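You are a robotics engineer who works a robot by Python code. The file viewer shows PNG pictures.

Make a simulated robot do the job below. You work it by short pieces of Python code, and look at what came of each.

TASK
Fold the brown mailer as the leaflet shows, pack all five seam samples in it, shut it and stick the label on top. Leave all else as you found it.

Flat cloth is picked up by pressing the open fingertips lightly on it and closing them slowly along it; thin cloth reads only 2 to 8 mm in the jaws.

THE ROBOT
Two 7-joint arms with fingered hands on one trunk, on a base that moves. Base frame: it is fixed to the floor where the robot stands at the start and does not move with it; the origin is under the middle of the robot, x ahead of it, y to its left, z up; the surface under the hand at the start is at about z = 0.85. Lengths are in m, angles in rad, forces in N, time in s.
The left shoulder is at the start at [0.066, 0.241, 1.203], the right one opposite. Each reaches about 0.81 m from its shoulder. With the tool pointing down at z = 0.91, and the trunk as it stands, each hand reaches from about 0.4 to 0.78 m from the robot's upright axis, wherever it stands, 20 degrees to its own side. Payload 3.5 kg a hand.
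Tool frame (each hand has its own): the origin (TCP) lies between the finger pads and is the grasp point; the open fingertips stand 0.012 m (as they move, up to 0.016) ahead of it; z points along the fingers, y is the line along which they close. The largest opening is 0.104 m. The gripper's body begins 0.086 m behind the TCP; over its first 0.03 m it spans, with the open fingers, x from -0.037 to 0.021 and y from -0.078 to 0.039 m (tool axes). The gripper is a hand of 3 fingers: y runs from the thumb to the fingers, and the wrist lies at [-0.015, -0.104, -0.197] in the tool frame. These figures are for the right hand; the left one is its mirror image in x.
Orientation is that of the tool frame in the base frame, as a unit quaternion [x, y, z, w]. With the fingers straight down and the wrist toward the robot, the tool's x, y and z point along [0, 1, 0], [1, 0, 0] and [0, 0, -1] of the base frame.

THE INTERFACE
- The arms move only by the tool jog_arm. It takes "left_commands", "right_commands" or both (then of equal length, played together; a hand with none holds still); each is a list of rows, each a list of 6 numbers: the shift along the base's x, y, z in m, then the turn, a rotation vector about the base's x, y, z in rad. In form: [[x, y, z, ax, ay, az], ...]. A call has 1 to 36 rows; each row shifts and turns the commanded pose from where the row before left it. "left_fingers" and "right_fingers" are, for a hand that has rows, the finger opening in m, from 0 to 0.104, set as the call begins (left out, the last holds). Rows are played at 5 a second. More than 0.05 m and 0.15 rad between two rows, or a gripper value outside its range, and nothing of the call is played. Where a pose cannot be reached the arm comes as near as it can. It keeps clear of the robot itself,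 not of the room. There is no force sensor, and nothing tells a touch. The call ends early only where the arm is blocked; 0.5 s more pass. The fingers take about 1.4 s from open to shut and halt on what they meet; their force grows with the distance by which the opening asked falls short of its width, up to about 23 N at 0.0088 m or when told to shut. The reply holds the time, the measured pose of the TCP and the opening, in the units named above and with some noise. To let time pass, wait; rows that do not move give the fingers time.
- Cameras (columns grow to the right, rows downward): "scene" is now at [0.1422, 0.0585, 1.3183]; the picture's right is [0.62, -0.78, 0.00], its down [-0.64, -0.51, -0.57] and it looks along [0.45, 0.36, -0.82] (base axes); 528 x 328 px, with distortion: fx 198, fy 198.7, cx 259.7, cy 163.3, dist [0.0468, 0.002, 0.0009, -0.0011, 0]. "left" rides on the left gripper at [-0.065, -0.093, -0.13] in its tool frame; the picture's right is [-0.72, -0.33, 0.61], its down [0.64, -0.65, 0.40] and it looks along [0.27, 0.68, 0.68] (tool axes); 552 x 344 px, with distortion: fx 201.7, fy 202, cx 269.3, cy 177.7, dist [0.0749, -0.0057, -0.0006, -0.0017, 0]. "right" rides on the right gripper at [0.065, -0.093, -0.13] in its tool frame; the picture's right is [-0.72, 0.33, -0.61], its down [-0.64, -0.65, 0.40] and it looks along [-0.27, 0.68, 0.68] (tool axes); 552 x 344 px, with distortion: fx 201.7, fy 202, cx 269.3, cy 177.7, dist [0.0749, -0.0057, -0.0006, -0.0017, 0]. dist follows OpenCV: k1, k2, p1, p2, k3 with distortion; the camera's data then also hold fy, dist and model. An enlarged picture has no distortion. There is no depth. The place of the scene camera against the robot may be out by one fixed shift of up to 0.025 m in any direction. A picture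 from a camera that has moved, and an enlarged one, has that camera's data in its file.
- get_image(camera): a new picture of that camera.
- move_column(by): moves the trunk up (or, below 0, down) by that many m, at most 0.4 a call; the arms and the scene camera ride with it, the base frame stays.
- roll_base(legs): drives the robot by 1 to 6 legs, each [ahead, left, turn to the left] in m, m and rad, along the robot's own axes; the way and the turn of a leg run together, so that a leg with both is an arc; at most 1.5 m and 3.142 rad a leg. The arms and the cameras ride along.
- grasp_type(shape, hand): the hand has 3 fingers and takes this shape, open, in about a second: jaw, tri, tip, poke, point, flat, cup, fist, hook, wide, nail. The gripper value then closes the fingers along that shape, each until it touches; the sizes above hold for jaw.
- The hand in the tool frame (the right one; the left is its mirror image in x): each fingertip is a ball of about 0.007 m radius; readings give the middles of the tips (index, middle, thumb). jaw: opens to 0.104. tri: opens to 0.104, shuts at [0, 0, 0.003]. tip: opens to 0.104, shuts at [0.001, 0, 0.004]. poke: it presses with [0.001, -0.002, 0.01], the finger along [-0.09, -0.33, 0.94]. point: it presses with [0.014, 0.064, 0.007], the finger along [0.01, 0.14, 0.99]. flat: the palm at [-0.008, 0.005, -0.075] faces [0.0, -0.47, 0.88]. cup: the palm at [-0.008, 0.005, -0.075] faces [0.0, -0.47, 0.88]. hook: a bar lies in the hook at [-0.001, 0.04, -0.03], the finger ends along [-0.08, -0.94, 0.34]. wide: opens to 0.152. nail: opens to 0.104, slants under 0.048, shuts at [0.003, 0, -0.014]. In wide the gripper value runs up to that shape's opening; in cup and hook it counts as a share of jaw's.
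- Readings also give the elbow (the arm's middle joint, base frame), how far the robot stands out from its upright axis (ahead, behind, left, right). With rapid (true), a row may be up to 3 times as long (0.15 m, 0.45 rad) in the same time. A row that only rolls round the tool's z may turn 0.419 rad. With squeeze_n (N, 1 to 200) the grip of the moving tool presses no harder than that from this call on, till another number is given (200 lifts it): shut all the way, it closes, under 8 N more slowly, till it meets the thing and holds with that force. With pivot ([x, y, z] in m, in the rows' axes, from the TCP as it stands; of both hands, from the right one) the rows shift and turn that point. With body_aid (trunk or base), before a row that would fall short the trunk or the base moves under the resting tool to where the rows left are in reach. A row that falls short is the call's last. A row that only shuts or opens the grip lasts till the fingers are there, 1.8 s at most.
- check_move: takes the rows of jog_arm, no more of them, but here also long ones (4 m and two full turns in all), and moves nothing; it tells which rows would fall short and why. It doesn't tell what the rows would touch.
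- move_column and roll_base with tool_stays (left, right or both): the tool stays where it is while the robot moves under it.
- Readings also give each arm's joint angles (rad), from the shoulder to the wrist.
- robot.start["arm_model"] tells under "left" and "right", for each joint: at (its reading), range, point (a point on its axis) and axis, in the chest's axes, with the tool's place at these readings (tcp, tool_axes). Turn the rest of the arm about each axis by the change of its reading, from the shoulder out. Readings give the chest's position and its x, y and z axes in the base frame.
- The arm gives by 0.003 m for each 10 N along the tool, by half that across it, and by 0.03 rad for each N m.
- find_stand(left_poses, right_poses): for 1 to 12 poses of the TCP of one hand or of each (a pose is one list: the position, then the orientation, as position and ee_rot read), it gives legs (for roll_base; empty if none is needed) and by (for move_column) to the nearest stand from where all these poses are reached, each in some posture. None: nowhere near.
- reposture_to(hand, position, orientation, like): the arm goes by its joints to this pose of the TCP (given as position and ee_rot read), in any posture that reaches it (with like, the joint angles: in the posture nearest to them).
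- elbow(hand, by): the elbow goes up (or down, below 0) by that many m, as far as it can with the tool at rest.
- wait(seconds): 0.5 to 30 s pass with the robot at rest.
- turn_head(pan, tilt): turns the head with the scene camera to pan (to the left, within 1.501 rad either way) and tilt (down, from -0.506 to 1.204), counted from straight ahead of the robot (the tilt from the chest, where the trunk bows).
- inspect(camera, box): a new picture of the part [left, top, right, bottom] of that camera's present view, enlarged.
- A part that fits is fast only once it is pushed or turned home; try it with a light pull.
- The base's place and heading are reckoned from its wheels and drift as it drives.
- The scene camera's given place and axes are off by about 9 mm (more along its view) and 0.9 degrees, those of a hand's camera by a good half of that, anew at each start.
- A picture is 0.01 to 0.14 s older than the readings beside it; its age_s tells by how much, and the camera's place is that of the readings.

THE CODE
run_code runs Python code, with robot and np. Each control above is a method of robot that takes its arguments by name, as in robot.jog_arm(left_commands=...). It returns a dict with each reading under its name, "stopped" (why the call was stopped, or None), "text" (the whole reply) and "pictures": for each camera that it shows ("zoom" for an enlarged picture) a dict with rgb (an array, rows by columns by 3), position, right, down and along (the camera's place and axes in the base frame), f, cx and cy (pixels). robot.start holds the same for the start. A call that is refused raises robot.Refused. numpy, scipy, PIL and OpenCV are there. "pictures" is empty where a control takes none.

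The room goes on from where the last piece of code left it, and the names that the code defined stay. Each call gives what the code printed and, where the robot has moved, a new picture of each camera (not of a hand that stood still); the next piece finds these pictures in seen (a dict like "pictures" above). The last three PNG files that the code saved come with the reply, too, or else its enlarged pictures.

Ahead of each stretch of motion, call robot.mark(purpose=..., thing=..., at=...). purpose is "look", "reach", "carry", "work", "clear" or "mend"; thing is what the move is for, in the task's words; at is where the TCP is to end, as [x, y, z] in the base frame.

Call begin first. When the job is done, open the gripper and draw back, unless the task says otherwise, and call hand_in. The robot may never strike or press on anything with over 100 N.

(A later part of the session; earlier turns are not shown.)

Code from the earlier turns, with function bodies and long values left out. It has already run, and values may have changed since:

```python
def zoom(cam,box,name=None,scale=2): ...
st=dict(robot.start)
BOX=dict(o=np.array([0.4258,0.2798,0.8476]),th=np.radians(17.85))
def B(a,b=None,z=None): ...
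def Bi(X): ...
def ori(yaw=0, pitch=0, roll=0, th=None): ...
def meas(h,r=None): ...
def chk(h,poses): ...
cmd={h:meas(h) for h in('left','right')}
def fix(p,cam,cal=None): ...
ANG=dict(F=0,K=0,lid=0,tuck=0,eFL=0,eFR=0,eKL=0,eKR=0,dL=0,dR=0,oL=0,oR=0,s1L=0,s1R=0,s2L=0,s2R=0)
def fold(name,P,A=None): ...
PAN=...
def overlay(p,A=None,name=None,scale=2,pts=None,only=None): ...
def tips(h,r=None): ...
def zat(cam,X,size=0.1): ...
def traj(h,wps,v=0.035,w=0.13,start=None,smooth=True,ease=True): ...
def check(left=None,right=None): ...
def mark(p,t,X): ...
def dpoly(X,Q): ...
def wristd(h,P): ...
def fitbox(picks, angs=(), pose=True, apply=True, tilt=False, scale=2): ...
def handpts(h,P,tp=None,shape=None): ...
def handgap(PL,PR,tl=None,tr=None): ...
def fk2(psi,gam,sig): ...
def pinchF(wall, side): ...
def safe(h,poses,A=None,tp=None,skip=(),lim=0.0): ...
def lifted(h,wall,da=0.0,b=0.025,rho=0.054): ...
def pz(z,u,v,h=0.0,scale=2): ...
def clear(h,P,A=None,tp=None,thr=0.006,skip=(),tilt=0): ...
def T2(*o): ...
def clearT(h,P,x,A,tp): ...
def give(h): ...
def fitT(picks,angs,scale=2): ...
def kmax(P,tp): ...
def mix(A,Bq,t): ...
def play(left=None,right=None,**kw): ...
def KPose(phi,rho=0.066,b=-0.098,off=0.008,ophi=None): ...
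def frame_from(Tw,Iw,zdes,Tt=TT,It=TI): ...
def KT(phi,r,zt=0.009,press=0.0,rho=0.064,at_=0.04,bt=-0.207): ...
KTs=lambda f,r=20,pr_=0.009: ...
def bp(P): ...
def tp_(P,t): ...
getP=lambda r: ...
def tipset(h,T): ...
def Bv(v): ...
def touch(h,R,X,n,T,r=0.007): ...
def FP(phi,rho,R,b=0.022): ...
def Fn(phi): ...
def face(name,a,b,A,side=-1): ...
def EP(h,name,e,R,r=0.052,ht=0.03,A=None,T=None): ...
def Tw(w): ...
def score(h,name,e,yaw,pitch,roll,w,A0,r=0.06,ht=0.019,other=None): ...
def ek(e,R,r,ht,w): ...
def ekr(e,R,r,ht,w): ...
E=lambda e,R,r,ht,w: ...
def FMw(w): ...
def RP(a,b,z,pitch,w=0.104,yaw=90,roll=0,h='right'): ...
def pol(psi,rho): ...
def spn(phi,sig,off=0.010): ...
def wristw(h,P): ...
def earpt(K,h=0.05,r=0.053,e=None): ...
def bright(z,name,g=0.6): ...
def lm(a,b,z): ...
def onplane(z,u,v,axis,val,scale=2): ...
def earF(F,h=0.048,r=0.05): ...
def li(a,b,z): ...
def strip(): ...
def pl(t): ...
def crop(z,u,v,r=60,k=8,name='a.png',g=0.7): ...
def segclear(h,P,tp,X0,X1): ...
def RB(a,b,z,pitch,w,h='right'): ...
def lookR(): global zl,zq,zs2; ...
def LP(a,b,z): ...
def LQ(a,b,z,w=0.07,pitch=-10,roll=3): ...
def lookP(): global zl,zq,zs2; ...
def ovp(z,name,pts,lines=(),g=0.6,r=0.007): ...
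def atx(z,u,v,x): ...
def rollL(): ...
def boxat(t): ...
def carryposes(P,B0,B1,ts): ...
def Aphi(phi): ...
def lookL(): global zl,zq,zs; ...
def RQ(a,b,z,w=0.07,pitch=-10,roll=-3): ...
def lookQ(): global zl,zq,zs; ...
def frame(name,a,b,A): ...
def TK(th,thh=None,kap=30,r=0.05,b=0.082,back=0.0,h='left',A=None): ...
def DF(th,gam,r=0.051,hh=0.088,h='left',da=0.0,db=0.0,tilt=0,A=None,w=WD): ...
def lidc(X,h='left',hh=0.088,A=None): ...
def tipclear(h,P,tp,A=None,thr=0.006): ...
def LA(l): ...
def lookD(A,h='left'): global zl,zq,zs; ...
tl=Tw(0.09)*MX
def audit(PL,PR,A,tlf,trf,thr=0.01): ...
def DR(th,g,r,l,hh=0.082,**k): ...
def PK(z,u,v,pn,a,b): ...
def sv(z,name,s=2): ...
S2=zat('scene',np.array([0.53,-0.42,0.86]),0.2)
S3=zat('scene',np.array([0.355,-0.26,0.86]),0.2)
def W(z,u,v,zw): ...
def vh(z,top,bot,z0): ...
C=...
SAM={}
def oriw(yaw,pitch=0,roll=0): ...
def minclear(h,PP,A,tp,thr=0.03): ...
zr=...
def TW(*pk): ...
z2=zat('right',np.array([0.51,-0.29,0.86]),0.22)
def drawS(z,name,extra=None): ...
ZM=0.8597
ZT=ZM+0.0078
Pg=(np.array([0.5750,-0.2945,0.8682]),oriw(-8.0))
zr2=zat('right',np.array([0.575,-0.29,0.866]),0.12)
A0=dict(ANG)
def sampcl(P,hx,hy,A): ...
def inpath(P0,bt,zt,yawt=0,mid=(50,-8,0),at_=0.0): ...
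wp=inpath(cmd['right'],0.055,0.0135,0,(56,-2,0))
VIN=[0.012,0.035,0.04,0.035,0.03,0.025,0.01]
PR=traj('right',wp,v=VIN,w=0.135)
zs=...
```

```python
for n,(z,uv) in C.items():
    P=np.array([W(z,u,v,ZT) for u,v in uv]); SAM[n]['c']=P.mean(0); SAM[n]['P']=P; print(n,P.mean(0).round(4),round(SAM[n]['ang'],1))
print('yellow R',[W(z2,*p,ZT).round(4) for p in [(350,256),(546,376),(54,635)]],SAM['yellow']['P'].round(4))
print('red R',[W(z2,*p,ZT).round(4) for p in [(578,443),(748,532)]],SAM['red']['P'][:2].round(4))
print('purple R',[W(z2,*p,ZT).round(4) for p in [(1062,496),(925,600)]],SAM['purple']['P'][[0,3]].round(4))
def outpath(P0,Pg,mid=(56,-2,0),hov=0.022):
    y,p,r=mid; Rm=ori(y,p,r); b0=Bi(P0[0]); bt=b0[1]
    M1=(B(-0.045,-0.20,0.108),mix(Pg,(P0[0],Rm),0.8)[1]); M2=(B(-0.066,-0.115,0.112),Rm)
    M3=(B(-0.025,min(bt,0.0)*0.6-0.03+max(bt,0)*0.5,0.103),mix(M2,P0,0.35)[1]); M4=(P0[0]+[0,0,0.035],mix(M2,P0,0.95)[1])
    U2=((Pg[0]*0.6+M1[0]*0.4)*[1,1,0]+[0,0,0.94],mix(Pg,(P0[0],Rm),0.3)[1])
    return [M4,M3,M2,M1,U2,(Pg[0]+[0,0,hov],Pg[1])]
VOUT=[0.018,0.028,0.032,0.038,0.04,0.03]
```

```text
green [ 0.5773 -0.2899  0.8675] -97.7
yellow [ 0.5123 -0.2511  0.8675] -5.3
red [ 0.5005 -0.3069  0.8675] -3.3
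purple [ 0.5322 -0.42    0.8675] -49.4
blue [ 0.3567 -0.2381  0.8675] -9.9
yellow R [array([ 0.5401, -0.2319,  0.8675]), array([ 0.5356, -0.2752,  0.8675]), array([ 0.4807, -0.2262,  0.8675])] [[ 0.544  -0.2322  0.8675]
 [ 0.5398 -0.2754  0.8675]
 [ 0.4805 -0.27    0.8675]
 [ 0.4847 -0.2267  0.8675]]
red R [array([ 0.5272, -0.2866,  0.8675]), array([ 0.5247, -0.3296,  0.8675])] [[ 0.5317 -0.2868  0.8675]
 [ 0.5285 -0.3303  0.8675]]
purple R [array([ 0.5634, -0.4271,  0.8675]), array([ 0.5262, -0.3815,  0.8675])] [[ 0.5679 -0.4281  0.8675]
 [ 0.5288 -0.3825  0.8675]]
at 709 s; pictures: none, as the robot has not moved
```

```python
for n in SAM: SAM[n]['c']=SAM[n]['c']+[-0.0037,0.0004,0]; SAM[n]['P']=SAM[n]['P']+[-0.0037,0.0004,0]
def gpose(n,z=0.8688):
    R=oriw(SAM[n]['ang']); c=SAM[n]['c']; return (np.r_[(c+R@np.array([0.0015,0.0003,0]))[:2],z],R)
def goto_sample(n,prev,w=0.072):
    Pg=gpose(n); c=cmd['right']; wp=outpath(c,Pg)+[Pg]
    PR=[c,c]+traj('right',wp,v=VOUT+[0.009],w=0.135)
    m=minclear('right',PR[3:],A0,Tw(w)); print(len(PR),m)
    if check(right=PR) and m[0]>0.006:
        mark('clear',prev+' seam sample',B(-0.025,-0.03,0.103)); 
        mark('reach',n+' seam sample',Pg[0])
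        play(right=PR,rf=w); print(give('right'),tips('right').round(4))
        global zr,zs
        zr=zat('right',SAM[n]['c'],0.14); drawS(zr,'a.png')
        zs=zat('scene',B(0.0,0.0,0.04),0.4); overlay(zs,name='b.png')
goto_sample('yellow','green')
```

```text
26 (0.015, 'finger/lid', 1)
right: every row is in reach
left box [-0.0559  0.2119  0.17  ] err [-0.0009  0.0019  0.    ] rot [ 0.0006 -0.0037 -0.0043] w 0.0898 jaw q [1.492, 1.004, -1.703, 2.295, 1.271, -0.625, 0.37]
    tips [[-0.0311, 0.1661, 0.1748], [-0.0171, 0.1758, 0.1713], [-0.0873, 0.2529, 0.1603]] elbow [-0.209   0.5966  0.3891]
right box [ 0.0277 -0.4016  0.0177] err [ 0.0005 -0.0003  0.0003] rot [-0.0019  0.0035 -0.0002] w 0.0717 jaw q [-0.36, 0.829, 0.372, 1.819, 0.621, -0.979, 0.45]
    tips [[0.0704, -0.409, 0.0142], [0.0644, -0.426, 0.0137], [-0.0139, -0.3875, 0.0148]] elbow [-0.356  -0.367   0.2319]
stopped None t 715.5
[ 0.0005 -0.0003  0.0003] [[ 0.5528 -0.2467  0.8656]
 [ 0.551  -0.2646  0.8651]
 [ 0.4658 -0.2454  0.8662]]
at 715 s; pictures: scene, right, a.png, b.png
```

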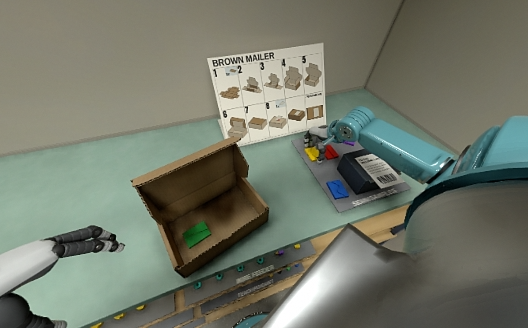

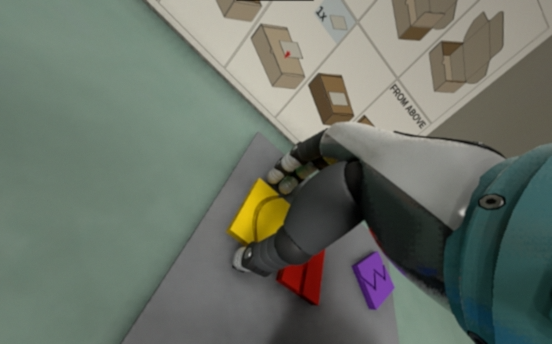

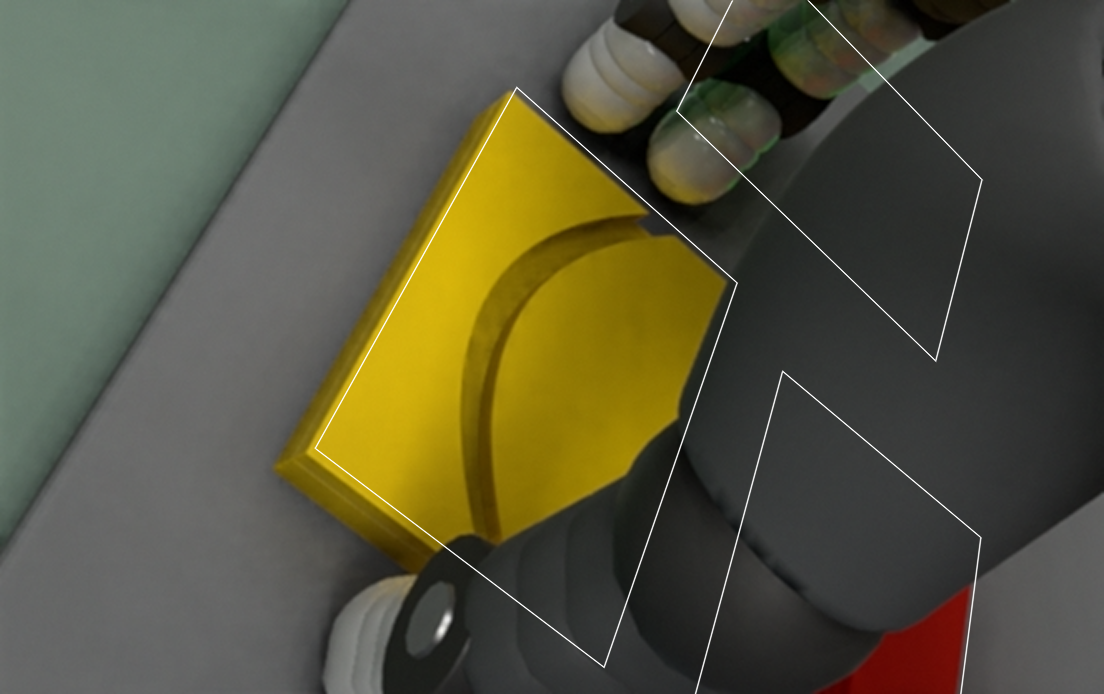

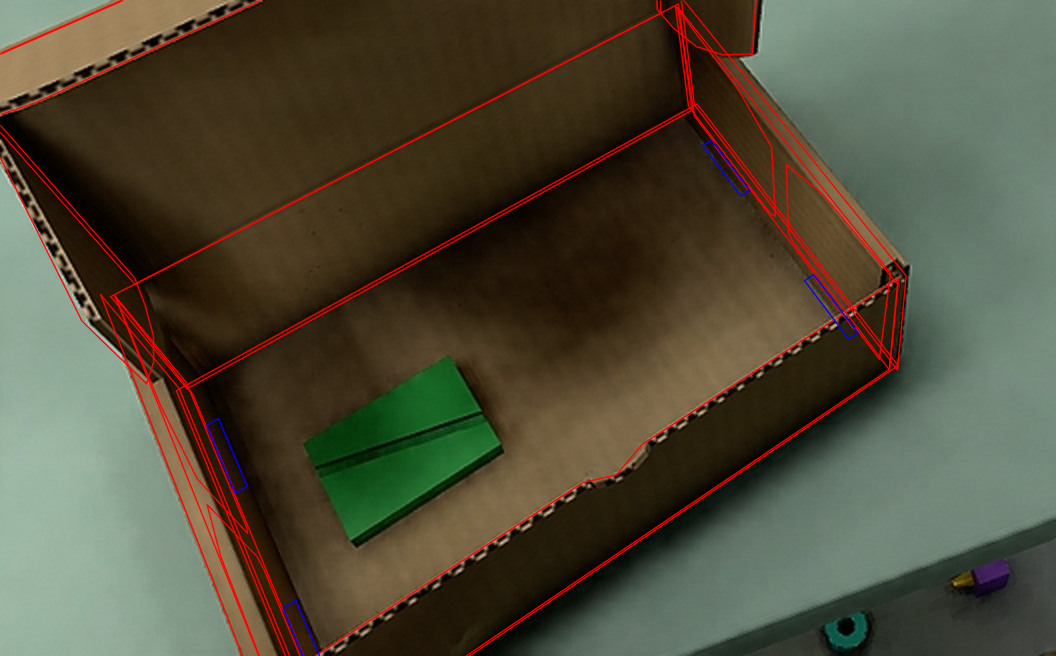

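```python
def grab_carry(n,bt,zt,at_=0.0,wexp=0.056,yawt=0):
    c=cmd['right']; Pc=(c[0]+[0,0,-0.0006],c[1])
    mark('reach',n+' seam sample',Pc[0])
    play(right=[Pc]*4,rf=0.0,squeeze_n=12,show=False)
    w=st['right_width']; print('grip',w,give('right'))
    if abs(w-wexp)>0.005: print('unexpected width'); return
    wp=inpath(cmd['right'],bt,zt,yawt,(56,-2,0),at_); PR=traj('right',wp,v=VIN,w=0.135)
    m=minclear('right',PR[5:],A0,Tw(0.059)); s=min(sampcl(P,0.024,0.031,A0) for P in PR[5:]); print(len(PR),m,s)
    if check(right=PR) and m[0]>0.005 and s[0]>0.005:
        mark('carry',n+' seam sample',wp[-1][0])
        play(right=PR); print(give('right'))
        global zr
        zr=zat('right',B(0,bt,0.01),0.2); bright(zr,'a.png',0.6)
grab_carry('yellow',0.001,0.0135)
```

```text
grip 0.0543 [ 0.0006 -0.      0.0007]
25 (0.016, 'finger/dR', 7) (0.018, 'F')
right: every row is in reach
left box [-0.0562  0.2118  0.1701] err [-0.0012  0.0018  0.0001] rot [ 0.0006 -0.0037 -0.0043] w 0.0898 jaw q [1.487, 1.004, -1.705, 2.293, 1.267, -0.621, 0.368]
    tips [[-0.0314, 0.1659, 0.1749], [-0.0173, 0.1757, 0.1714], [-0.0875, 0.2527, 0.1604]] elbow [-0.2122  0.5953  0.3903]
right box [-0.0002  0.0011  0.0126] err [-0.0002  0.0001 -0.0009] rot [0.0019 0.004  0.0001] w 0.054 jaw q [0.145, 0.384, -0.7, 2.149, -0.154, -1.52, 0.871]
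    tips [[0.0342, 0.0064, 0.0081], [0.0338, -0.0098, 0.0082], [-0.036, -0.0003, 0.0091]] elbow [-0.2693 -0.2284  0.1407]
stopped None t 722.4
[-0.0002  0.0001 -0.0009]
at 722 s; pictures: scene, right, a.png
```

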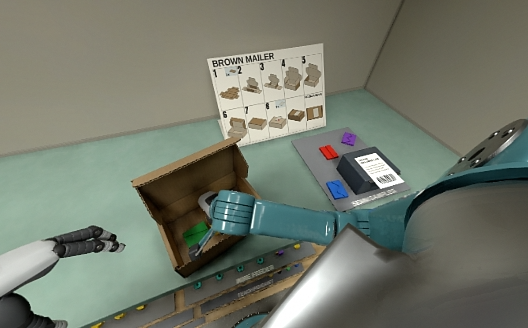

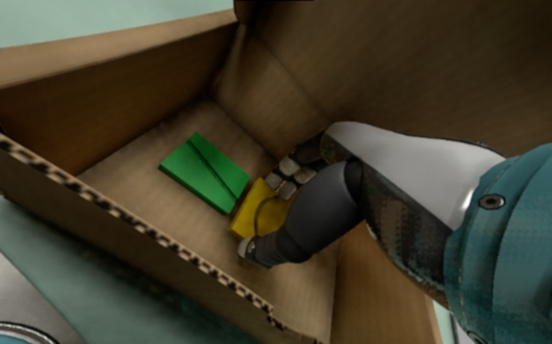

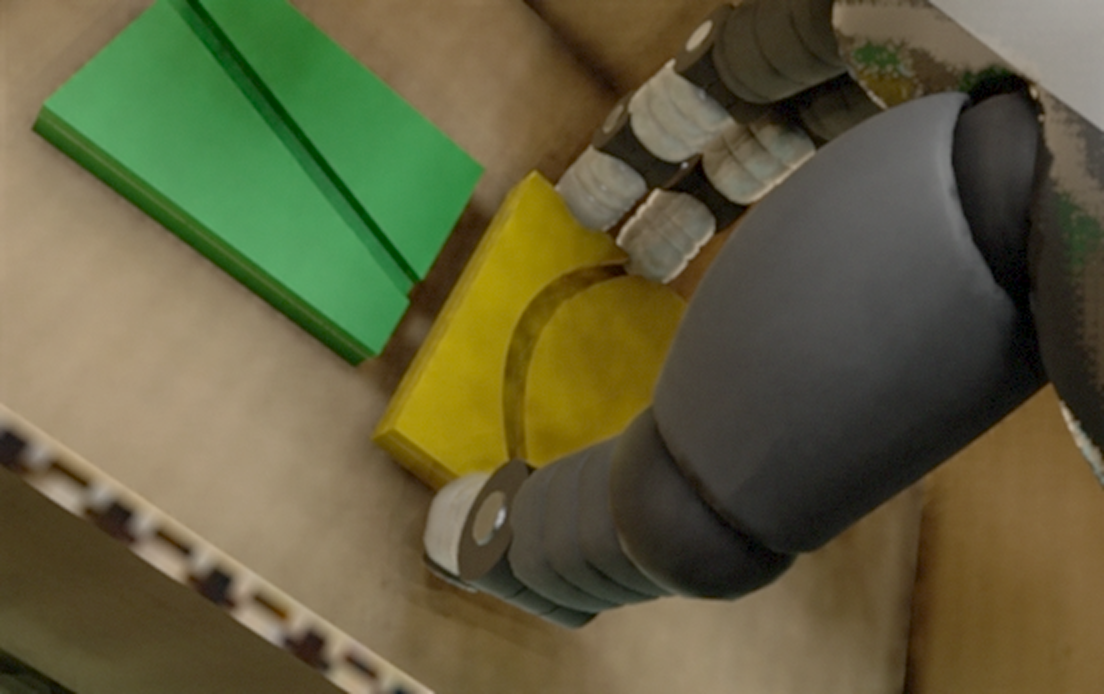

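```python
off=np.array([-0.0037,0.0004,0])
Da=W(S3,697,410,ZM)+off; Db=W(S3,467,103,ZM)+off; hD=vh(S3,(812,250),(697,410),ZM); ZD=ZM+hD
Dc=W(S2,850,408,ZD)+off; Dd=W(S2,479,500,ZD)+off
print(Da,Db,hD,Dc,Dd)
eD=(Db-Da)/np.linalg.norm(Db-Da); nD=np.array([eD[1],-eD[0],0]); LD=np.linalg.norm(Db-Da); WDD=(Dc-Da)@nD; print(eD,LD,WDD)
def dispd(X):
    u=(X-Da)@eD; v=(X-Da)@nD; z=X[2]
    return np.linalg.norm([max(-0.012-u,u-LD,0),max(-v,v-WDD,0),max(z-ZD,0)])
def dispcl(PP,tp,h='right'):
    best=(9,)
    for i,P in enumerate(PP):
        pts=list(handpts(h,P,tp))+[('tip',X,0.008) for X in (P[1]@tp.T).T+P[0]]
        for l,X,r in pts:
            d=dispd(X)-r
            if d<best[0]: best=(round(float(d),3),l,i)
    return best
def goto_sample(n,prev,w=0.072,hov=0.03):
    Pg=gpose(n); c=cmd['right']; wp=outpath(c,Pg,hov=hov)+[Pg]
    PR=[c,c]+traj('right',wp,v=VOUT+[0.010],w=0.135)
    m=minclear('right',PR[3:],A0,Tw(w)); d=dispcl(PR,Tw(w)); print(len(PR),m,d)
    if check(right=PR) and m[0]>0.006 and d[0]>0.007:
        mark('reach',n+' seam sample',Pg[0])
        play(right=PR,rf=w); print(give('right'),tips('right').round(4))
        global zr,zs
        zr=zat('right',SAM[n]['c'],0.14); drawS(zr,'a.png')
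        zs=zat('scene',B(0.0,0.0,0.04),0.4); overlay(zs,name='b.png')
del SAM['green'],SAM['yellow']
goto_sample('red','yellow')
```

```text
[ 0.3176 -0.2828  0.8597] [ 0.424  -0.2891  0.8597] 0.07039420666085838 [ 0.4173 -0.4069  0.9301] [ 0.4255 -0.2907  0.9301]
[ 0.9983 -0.0588  0.    ] 0.10658653919383893 0.11802501917465874
26 (0.015, 'finger/lid', 1) (0.006, 'thumb', 20)
right: every row is in reach
at 722 s; pictures: scene
```

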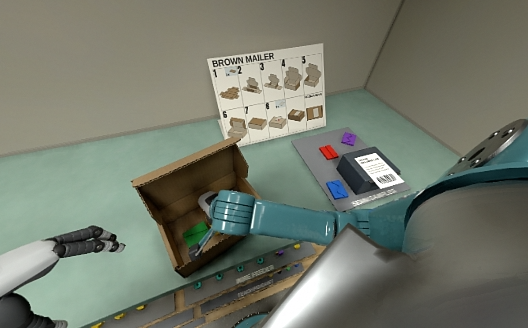

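```python
U2OFF=np.array([0.025,0,0.005])
def outpath(P0,Pg,mid=(56,-2,0),hov=0.022):
    y,p,r=mid; Rm=ori(y,p,r); b0=Bi(P0[0]); bt=b0[1]
    M1=(B(-0.045,-0.20,0.108),mix(Pg,(P0[0],Rm),0.8)[1]); M2=(B(-0.066,-0.115,0.112),Rm)
    M3=(B(-0.025,min(bt,0.0)*0.6-0.03+max(bt,0)*0.5,0.103),mix(M2,P0,0.35)[1]); M4=(P0[0]+[0,0,0.035],mix(M2,P0,0.95)[1])
    U2=((Pg[0]*0.6+M1[0]*0.4)*[1,1,0]+[0,0,0.94]+U2OFF,mix(Pg,(P0[0],Rm),0.3)[1])
    return [M4,M3,M2,M1,U2,(Pg[0]+[0,0,hov],Pg[1])]
def inpath(P0,bt,zt,yawt=0,mid=(50,-8,0),at_=0.0):
    y,p,r=mid; Rm=ori(y,p,r); Rt=ori(yawt,0,0)
    M1=(B(-0.045,-0.20,0.108),mix(P0,(P0[0],Rm),0.8)[1]); M2=(B(-0.064,-0.115,0.112),Rm)
    M3=(B(-0.025+at_,min(bt,0.0)*0.6-0.03+max(bt,0)*0.5,0.103),mix(M2,(P0[0],Rt),0.35)[1]); M4=(B(-0.002+at_,bt,zt+0.035),mix(M2,(P0[0],Rt),0.92)[1])
    U=(P0[0]+[0,0,0.028],P0[1]); U2=((P0[0]*0.6+M1[0]*0.4)*[1,1,0]+[0,0,0.945]+U2OFF,mix(P0,(P0[0],Rm),0.3)[1])
    return [U,U2,M1,M2,M3,M4,(B(at_,bt,zt),Rt)]
goto_sample('red','yellow')
```

```text
26 (0.015, 'finger/lid', 1) (0.014, 'thumb', 20)
right: every row is in reach
left box [-0.0559  0.212   0.17  ] err [-0.0009  0.002   0.    ] rot [ 0.0006 -0.0037 -0.0043] w 0.0898 jaw q [1.489, 1.004, -1.703, 2.295, 1.269, -0.623, 0.368]
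    tips [[-0.0311, 0.1662, 0.1748], [-0.017, 0.1759, 0.1713], [-0.0873, 0.253, 0.1603]] elbow [-0.2101  0.5968  0.3921]
right box [ 0.0047 -0.4542  0.0183] err [ 0.0019 -0.0014  0.0009] rot [ 0.0003 -0.0045  0.0032] w 0.0722 jaw q [-0.494, 0.876, 0.504, 1.702, 0.836, -0.845, 0.244]
    tips [[0.0471, -0.4606, 0.0146], [0.0426, -0.4775, 0.0141], [-0.0375, -0.4416, 0.0151]] elbow [-0.3733 -0.3863  0.2567]
stopped None t 729.1
[ 0.0019 -0.0014  0.0009] [[ 0.5422 -0.3023  0.866 ]
 [ 0.5417 -0.3198  0.8655]
 [ 0.4555 -0.3035  0.8665]]
at 729 s; pictures: scene, right, a.png, b.png
```

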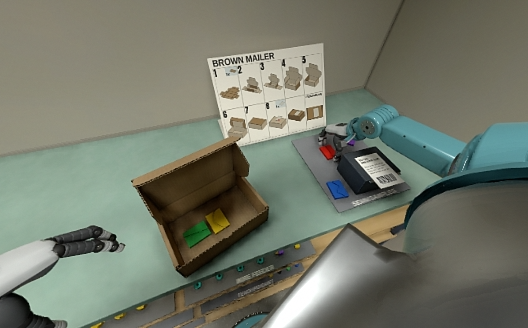

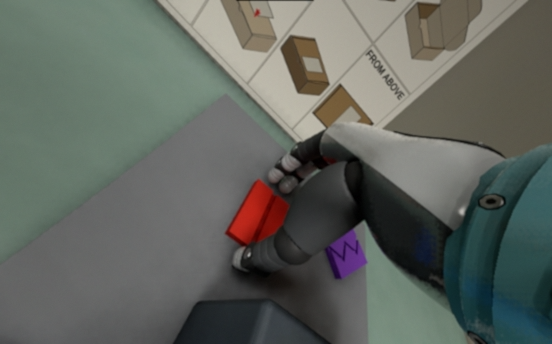

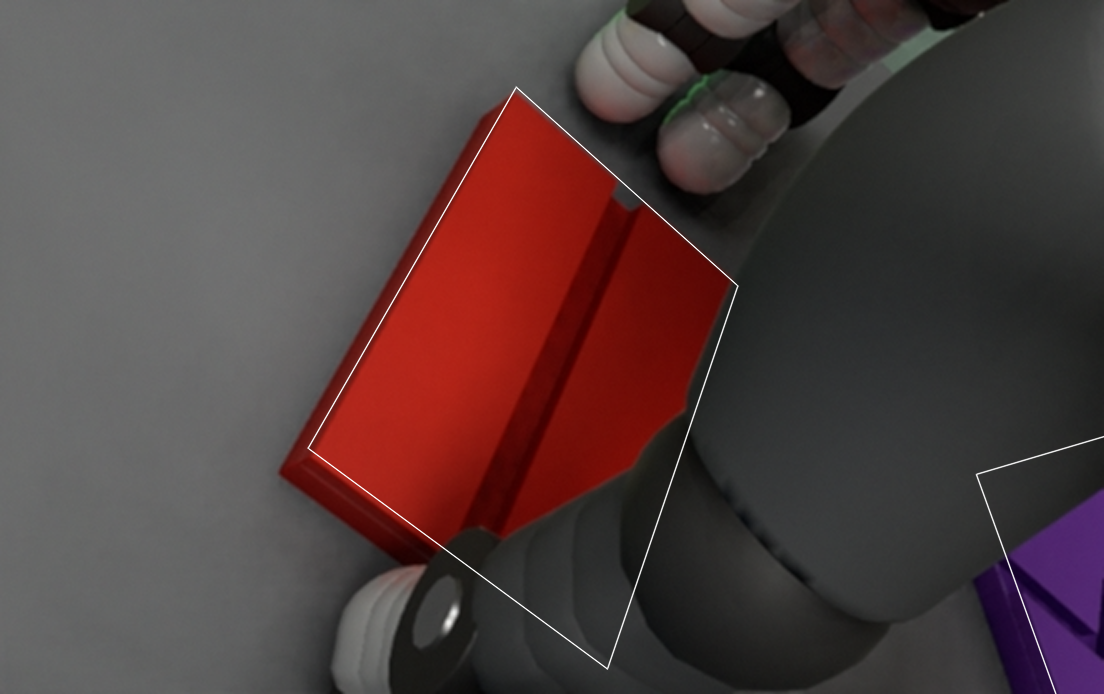

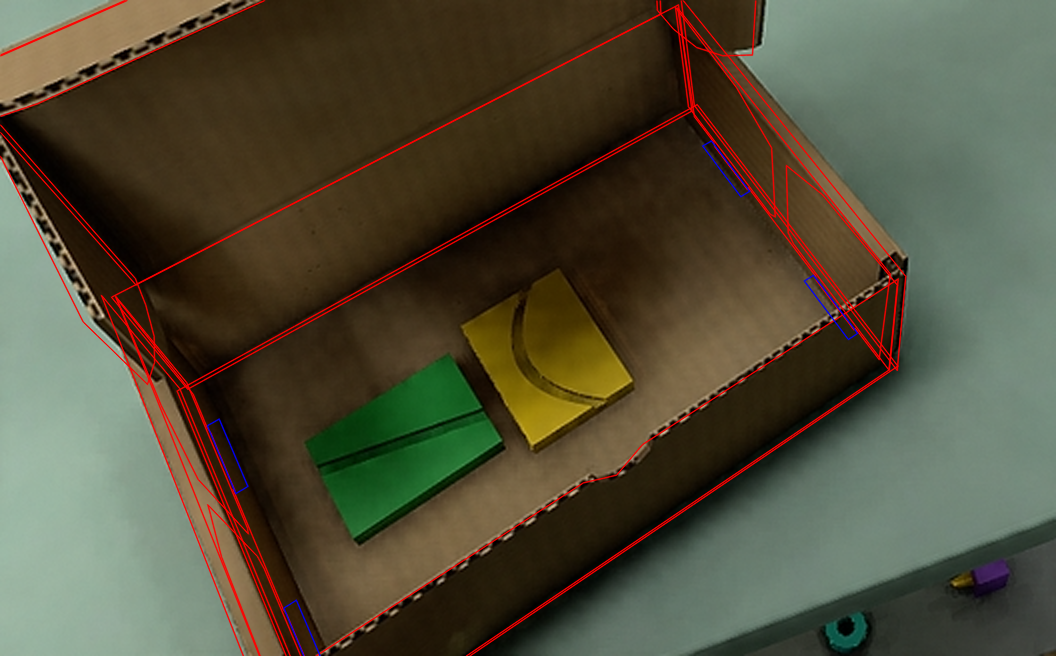

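```python
def grab_carry(n,bt,zt,at_=0.0,wexp=0.055,yawt=0,mid=(56,-2,0)):
    c=cmd['right']; Pc=(c[0]+[0,0,-0.0004],c[1])
    wp=inpath(Pc,bt,zt,yawt,mid,at_); PR=traj('right',wp,v=VIN,w=0.135,start=Pc)
    m=minclear('right',PR[5:],A0,Tw(0.059)); s=min(sampcl(P,0.024,0.031,A0) for P in PR[5:]); d=dispcl(PR,Tw(0.059)); print(len(PR),m,s,d)
    if not(check(right=[Pc]+PR) and m[0]>0.005 and s[0]>0.005 and d[0]>0.006): print('not played'); return
    mark('reach',n+' seam sample',Pc[0])
    play(right=[Pc]*4,rf=0.0,squeeze_n=12,show=False)
    w=st['right_width']; print('grip',w,give('right'))
    if abs(w-wexp)>0.005: print('unexpected width'); return
    mark('carry',n+' seam sample',wp[-1][0])
    play(right=PR); print(give('right'))
    global zr
    zr=zat('right',B(0,bt,0.01),0.2); bright(zr,'a.png',0.6)
grab_carry('red',-0.049,0.013,at_=0.001)
```

```text
24 (0.015, 'palm/dR', 8) (0.018, 'iR') (0.017, 'thumb', 3)
right: every row is in reach
grip 0.0547 [ 0.0014 -0.0017  0.0013]
left box [-0.0559  0.2119  0.1701] err [-0.0009  0.0019  0.0001] rot [ 0.0006 -0.0037 -0.0043] w 0.0898 jaw q [1.489, 1.004, -1.705, 2.293, 1.269, -0.623, 0.368]
    tips [[-0.0311, 0.1661, 0.1749], [-0.0171, 0.1758, 0.1714], [-0.0873, 0.2529, 0.1604]] elbow [-0.2101  0.5968  0.3921]
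right box [ 0.0007 -0.0481  0.013 ] err [-0.0003  0.0009 -0.    ] rot [-0.0044 -0.0009  0.0001] w 0.0541 jaw q [0.07, 0.51, -0.588, 2.213, -0.059, -1.452, 0.845]
    tips [[0.035, -0.0421, 0.0087], [0.0346, -0.06, 0.0087], [-0.0352, -0.048, 0.0103]] elbow [-0.2849 -0.2705  0.153 ]
stopped None t 735.8
[-0.0003  0.0009 -0.    ]
at 736 s; pictures: scene, right, a.png
```

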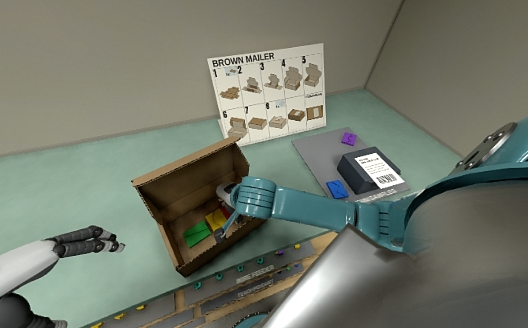

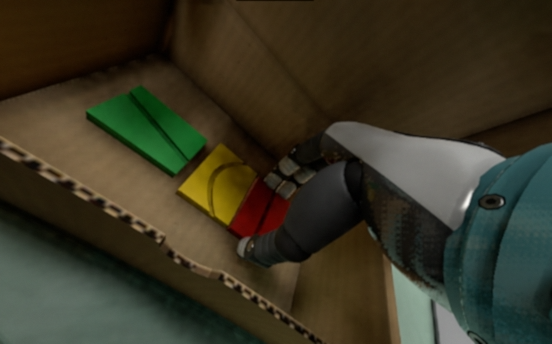

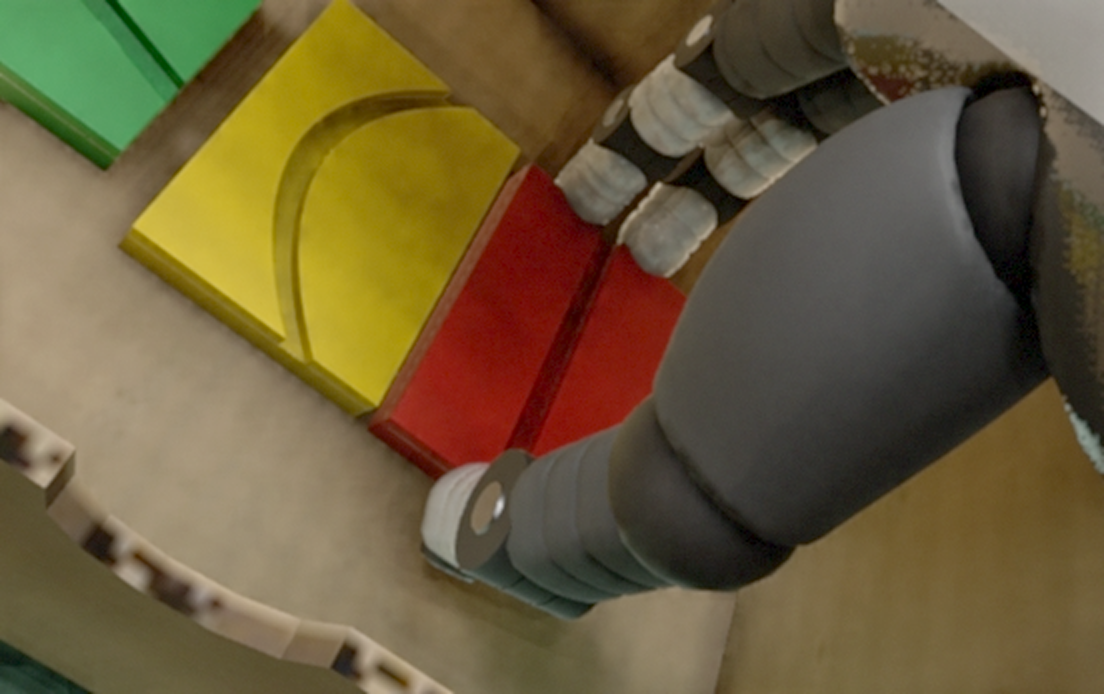

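```python
del SAM['red']
goto_sample('purple','red')
```

```text
31 (0.014, 'finger/lid', 1) (0.033, 'tip', 22)
right: every row is in reach
left box [-0.0559  0.212   0.17  ] err [-0.0009  0.002   0.    ] rot [ 0.0006 -0.0037 -0.0043] w 0.0898 jaw q [1.491, 1.004, -1.703, 2.295, 1.269, -0.623, 0.368]
    tips [[-0.0311, 0.1662, 0.1748], [-0.017, 0.1759, 0.1713], [-0.0873, 0.253, 0.1603]] elbow [-0.2101  0.5968  0.3921]
right box [ 0.0094 -0.5723  0.0191] err [ 0.0015 -0.0012  0.0017] rot [-0.0087  0.005   0.0038] w 0.0727 jaw q [-0.178, 0.941, 0.361, 1.374, 0.436, -1.087, 0.974]
    tips [[0.0343, -0.6077, 0.0153], [0.0194, -0.6158, 0.0153], [-0.011, -0.5337, 0.0158]] elbow [-0.3123 -0.3862  0.2491]
stopped None t 743.4
[ 0.0015 -0.0012  0.0017] [[ 0.5641 -0.4482  0.8667]
 [ 0.5515 -0.4597  0.8667]
 [ 0.5027 -0.3869  0.8672]]
at 743 s; pictures: scene, right, a.png, b.png
```

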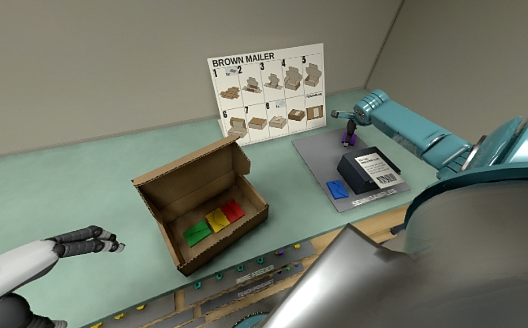

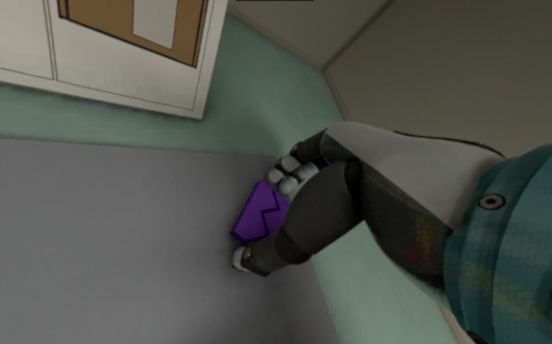

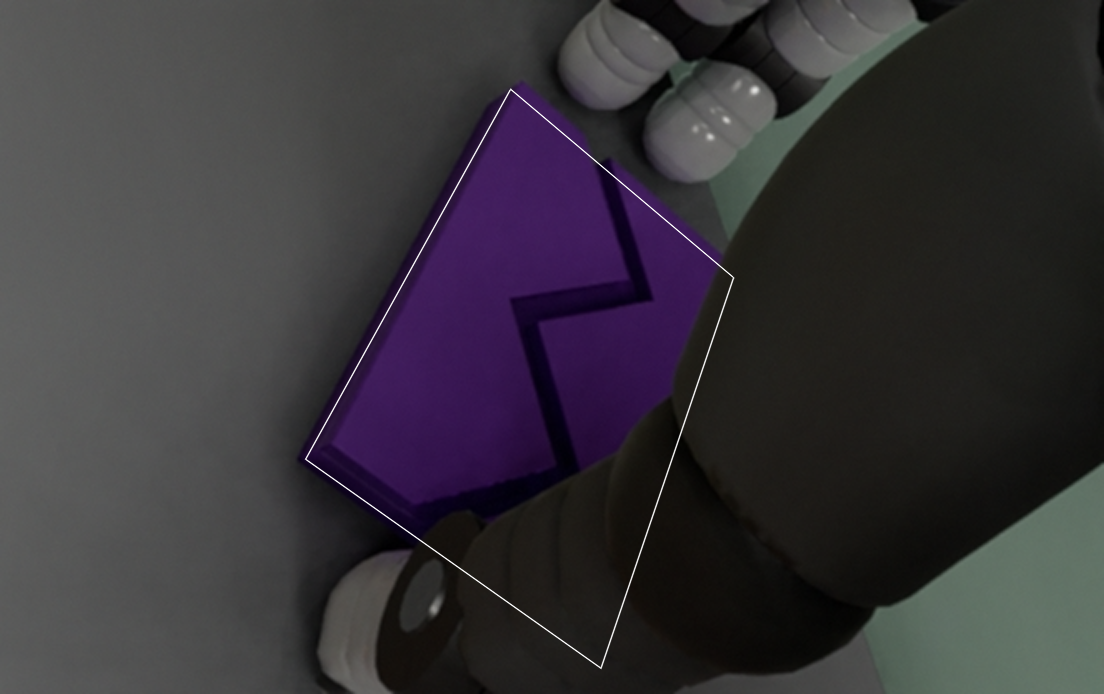

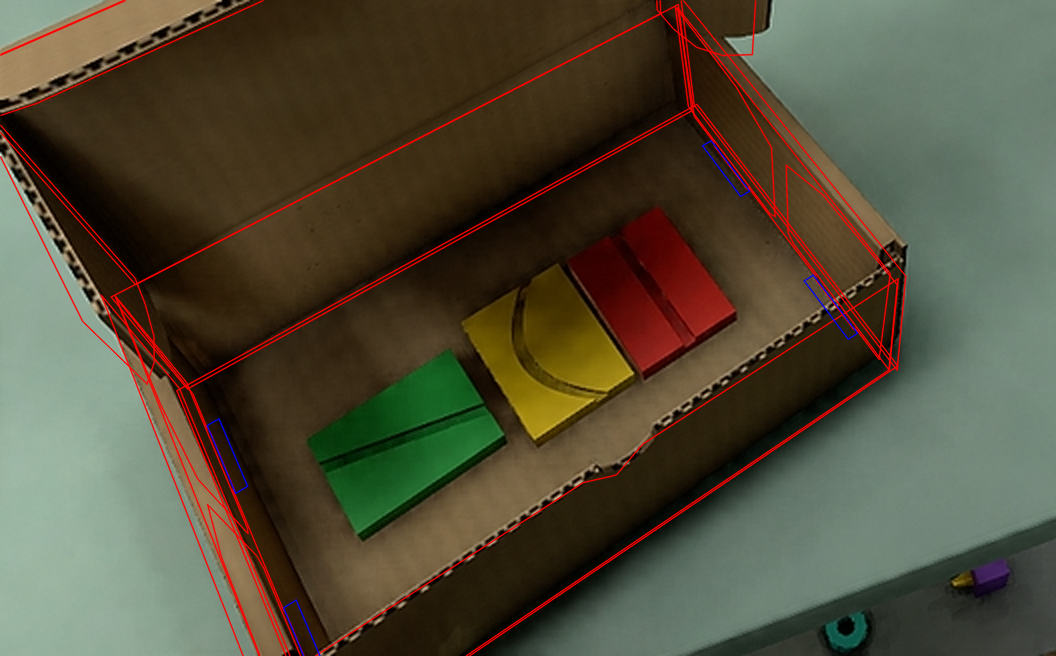

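```python
zs=zat('scene',B(0.0,0.0,0.06),0.5); overlay(zs,name='a.png')
zl=zat('left',B(0.0,0.05,0.08),0.4); overlay(zl,name='b.png')
```

```text
at 743 s; pictures: a.png, b.png
```

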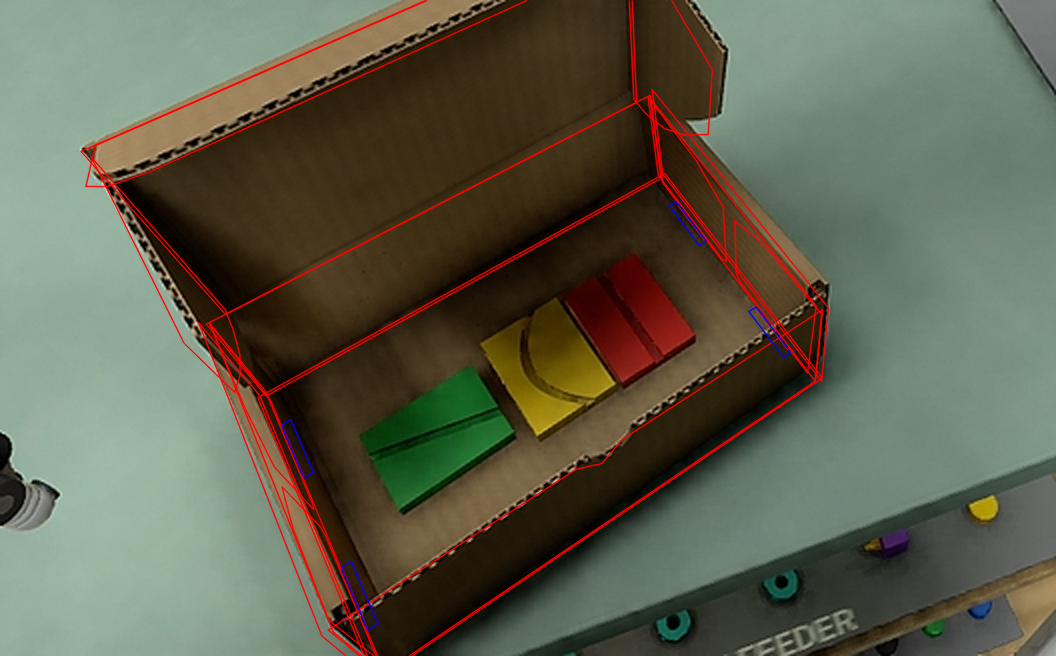

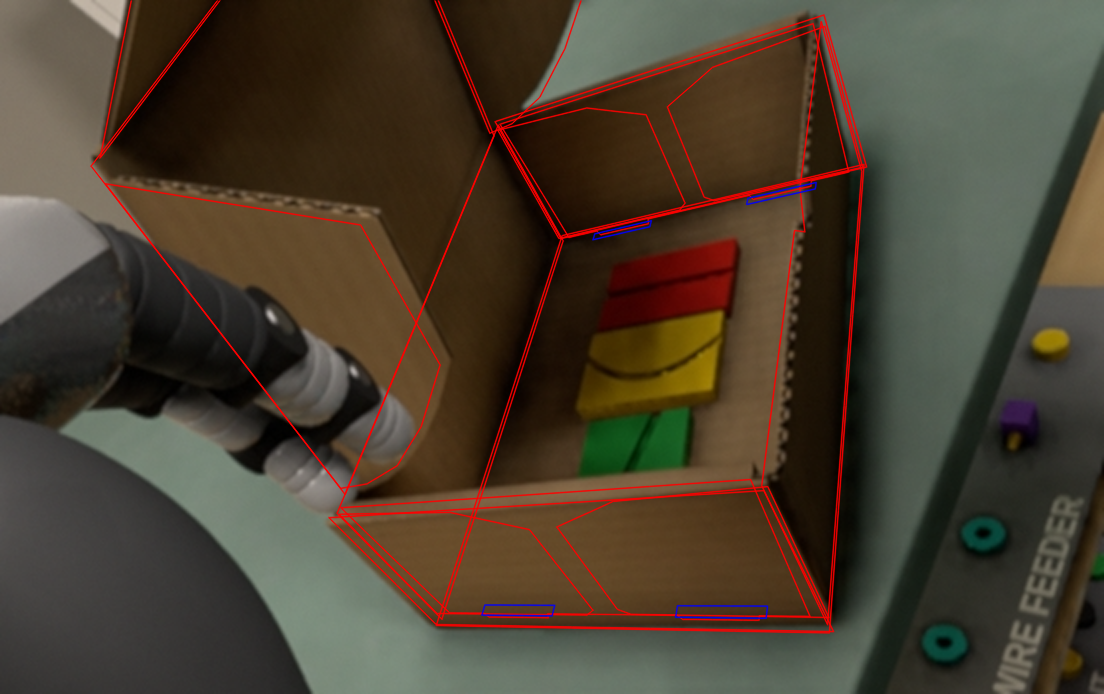

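```python
pk=[PK(zs,827,283,'oR',-0.0776,-0.199),PK(zs,331,614,'oL',-0.0776,0.199),PK(zs,726,50,'dR',0.271,-0.1751),PK(zs,721,116,'dR',0.2186,-0.1751),PK(zs,86,149,'lid',0.304,0.1068),
    PK(zl,807,15,'oR',-0.0776,-0.199),PK(zl,831,628,'oL',-0.0776,0.1187),PK(zl,437,625,'oL',0.0776,0.1187),PK(zl,380,211,'dL',0.273,0.1751),PK(zl,451,356,'dL',0.2206,0.1751),PK(zl,98,158,'lid',0.304,0.1068)]
fitbox(pk,angs=('lid','dL','dR')); A0=dict(ANG); print(BOX)
for n,uv in {'green':[(360,434),(471,366),(515,432),(401,507)],'yellow':[(482,343),(557,298),(617,384),(540,433)],'red':[(563,294),(634,254),(696,335),(623,380)]}.items():
    print(n,np.array([Bi(W(zs,u,v,0.8514+0.0105))[:2] for u,v in uv]).round(3).tolist())
```

```text
move [ 0.0048 -0.0024] turn 1.64  {'lid': 9.3, 'dL': 92.1, 'dR': 82.5} res mm [1.7 2.9 1.8 0.1 1.7 2.8 3.2 1.7 1.6 1.8 0.4]
{'o': array([0.3942, 0.1334, 0.8514]), 'th': np.float64(0.2639199170227582)}
green [[0.022, 0.085], [0.022, 0.026], [-0.021, 0.025], [-0.021, 0.084]]
yellow [[0.03, 0.016], [0.03, -0.027], [-0.03, -0.027], [-0.029, 0.015]]
red [[0.03, -0.031], [0.028, -0.073], [-0.031, -0.074], [-0.029, -0.031]]
at 743 s; pictures: none, as the robot has not moved
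```

```python
cmd_ok=True
grab_carry('purple',0.030,0.0212,at_=0.0)
```

```text
31 (0.01, 'finger/dR', 12) (0.018, 'F') (0.043, 'tip', 7)
right: every row is in reach
grip 0.0545 [-0.0002 -0.0022  0.0018]
left box [-0.0546  0.2159  0.17  ] err [-0.0009  0.0018  0.    ] rot [ 0.0005 -0.0037 -0.0043] w 0.0898 jaw q [1.491, 1.004, -1.703, 2.295, 1.271, -0.625, 0.37]
    tips [[-0.0311, 0.1694, 0.1748], [-0.0167, 0.1787, 0.1713], [-0.0847, 0.2577, 0.1603]] elbow [-0.1976  0.6052  0.3921]
right box [-0.0003  0.0302  0.0221] err [-0.0003  0.0002  0.0009] rot [ 0.0044  0.0008 -0.0001] w 0.0539 jaw q [0.234, 0.351, -0.784, 2.122, -0.143, -1.571, 0.902]
    tips [[0.0342, 0.0359, 0.0183], [0.033, 0.0193, 0.0181], [-0.036, 0.03, 0.0192]] elbow [-0.2561 -0.2056  0.1401]
stopped None t 751.6
[-0.0003  0.0002  0.0009]
at 752 s; pictures: scene, right, a.png
```

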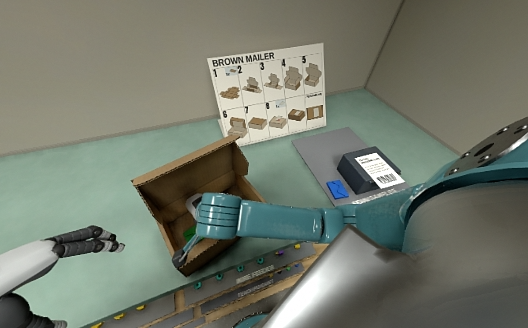

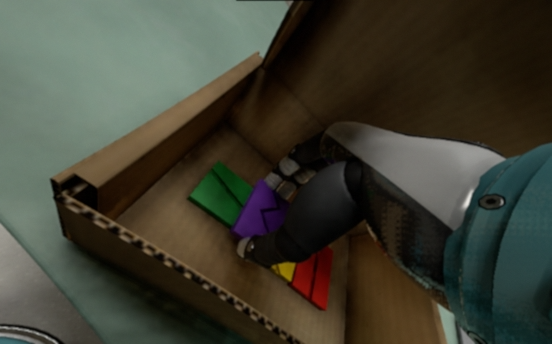

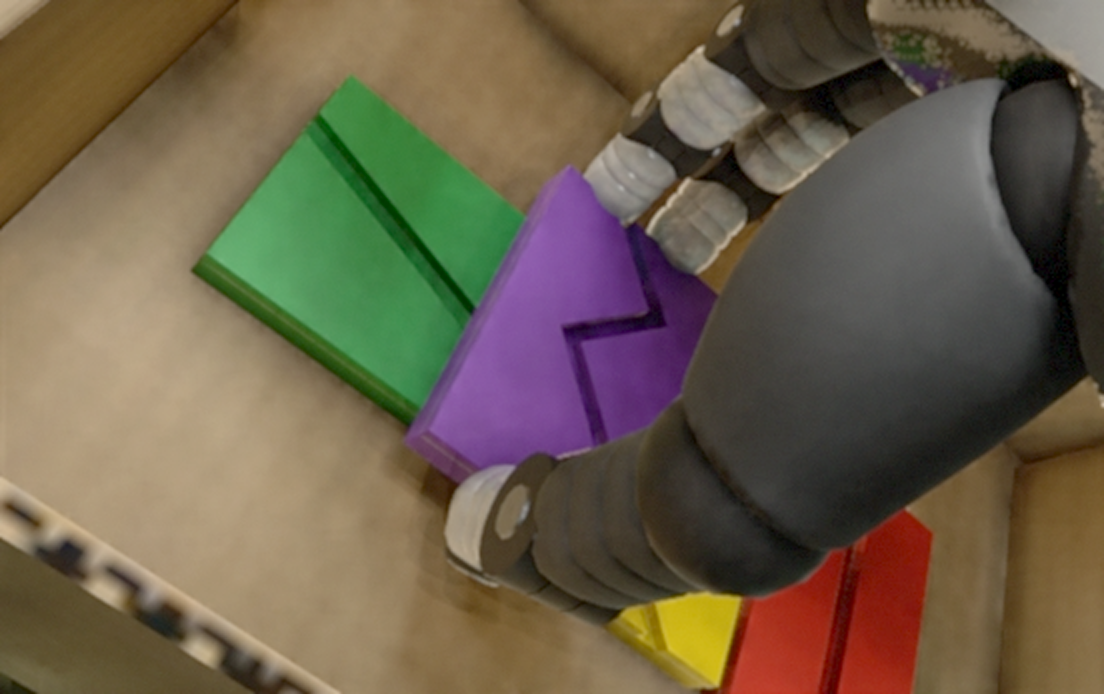

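```python
del SAM['purple']
U2OFF=np.array([0.018,0.005,0.0])
goto_sample('blue','purple')
```

```text
27 (0.012, 'finger/dR', 9) (0.019, 'finger', 26)
right: every row is in reach
left box [-0.0546  0.2162  0.17  ] err [-0.0009  0.0022  0.    ] rot [ 0.0005 -0.0037 -0.0043] w 0.0898 jaw q [1.499, 1.004, -1.714, 2.295, 1.269, -0.618, 0.372]
    tips [[-0.0311, 0.1697, 0.1748], [-0.0168, 0.179, 0.1713], [-0.0848, 0.258, 0.1603]] elbow [-0.1988  0.6077  0.3873]
right box [-0.1348 -0.3472  0.0191] err [ 0.0008 -0.0009  0.0017] rot [-0.001  -0.0027  0.0049] w 0.0716 jaw q [0.81, 1.805, -1.887, 2.274, -0.251, -0.785, 2.142]
    tips [[-0.0933, -0.3597, 0.0147], [-0.1009, -0.3754, 0.0145], [-0.1752, -0.3277, 0.0158]] elbow [-0.341  -0.4263  0.4509]
stopped None t 759.0
[ 0.0008 -0.0009  0.0017] [[ 0.398  -0.2382  0.8661]
 [ 0.3947 -0.2553  0.8659]
 [ 0.3106 -0.2286  0.8672]]
at 759 s; pictures: scene, right, a.png, b.png
```

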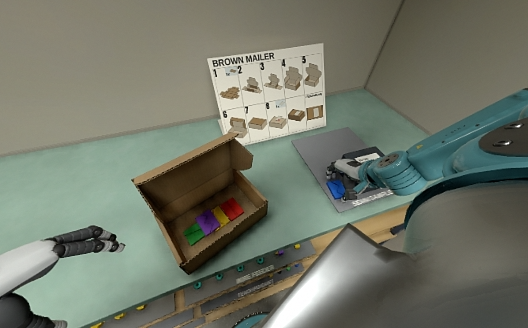

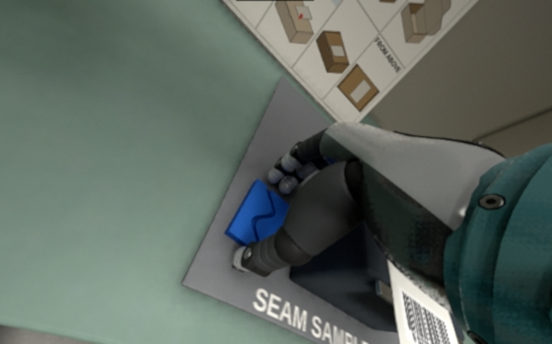

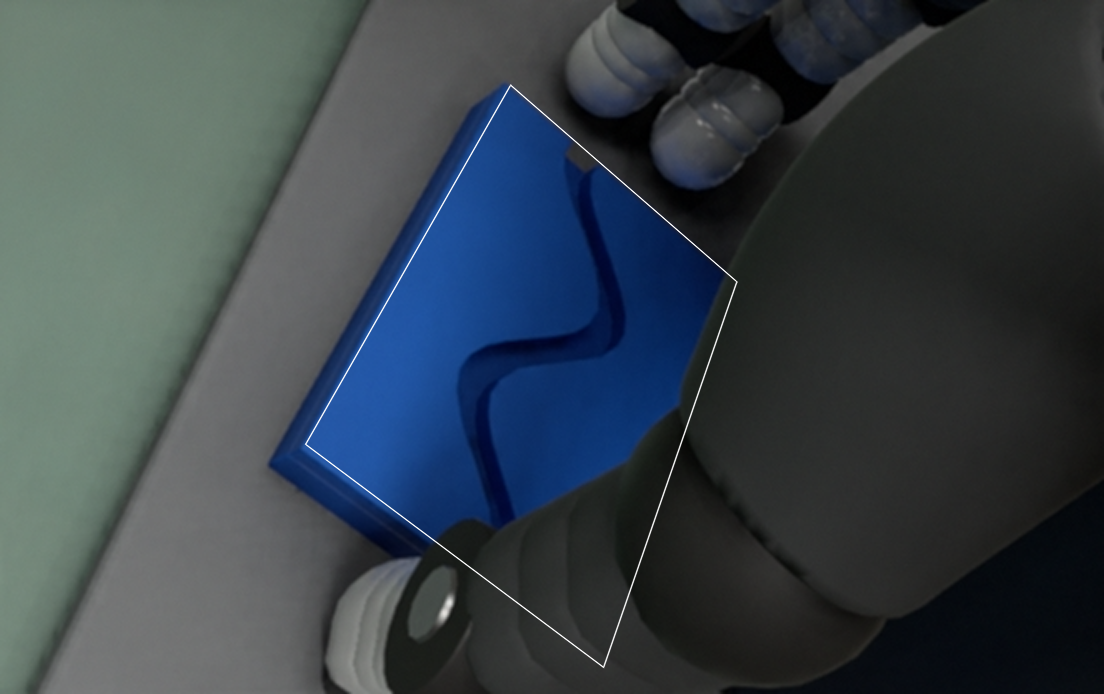

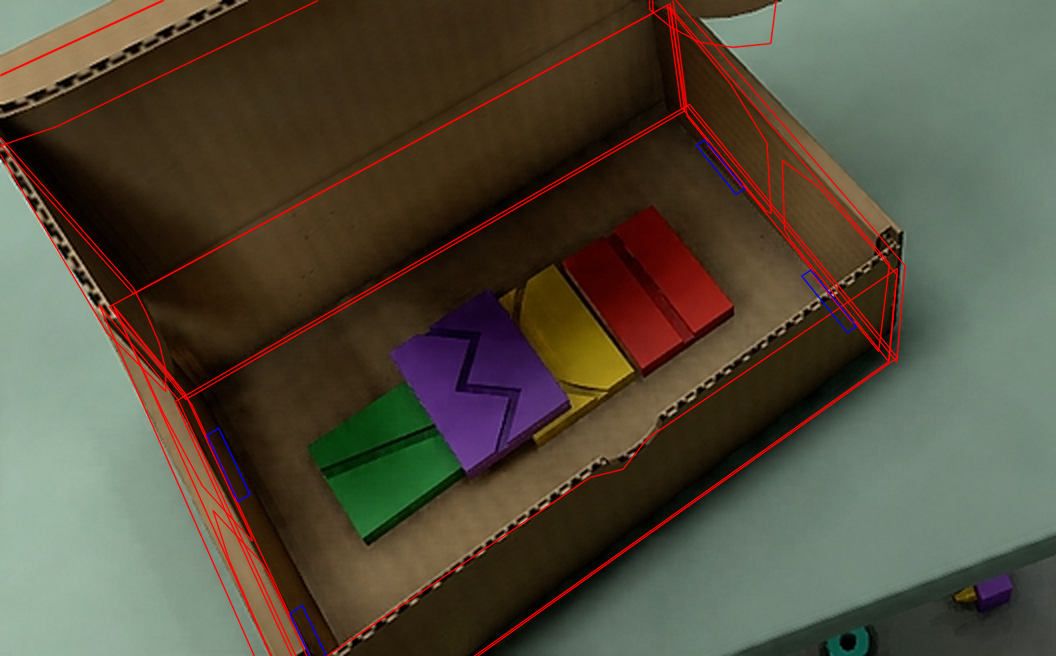

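```python
zs=zat('scene',B(0.01,0.0,0.09),0.55); overlay(zs,name='a.png')
zl=zat('left',B(0.0,0.0,0.11),0.55); overlay(zl,name='b.png')
zlab=zoom('right',[340,240,506,344]); zlab=dict(fix(dict(zlab,heading=st['robot x, y, heading'][2]),'right')); bright(zlab,'c.png',0.7)
```

```text
at 759 s; pictures: a.png, b.png, c.png
```

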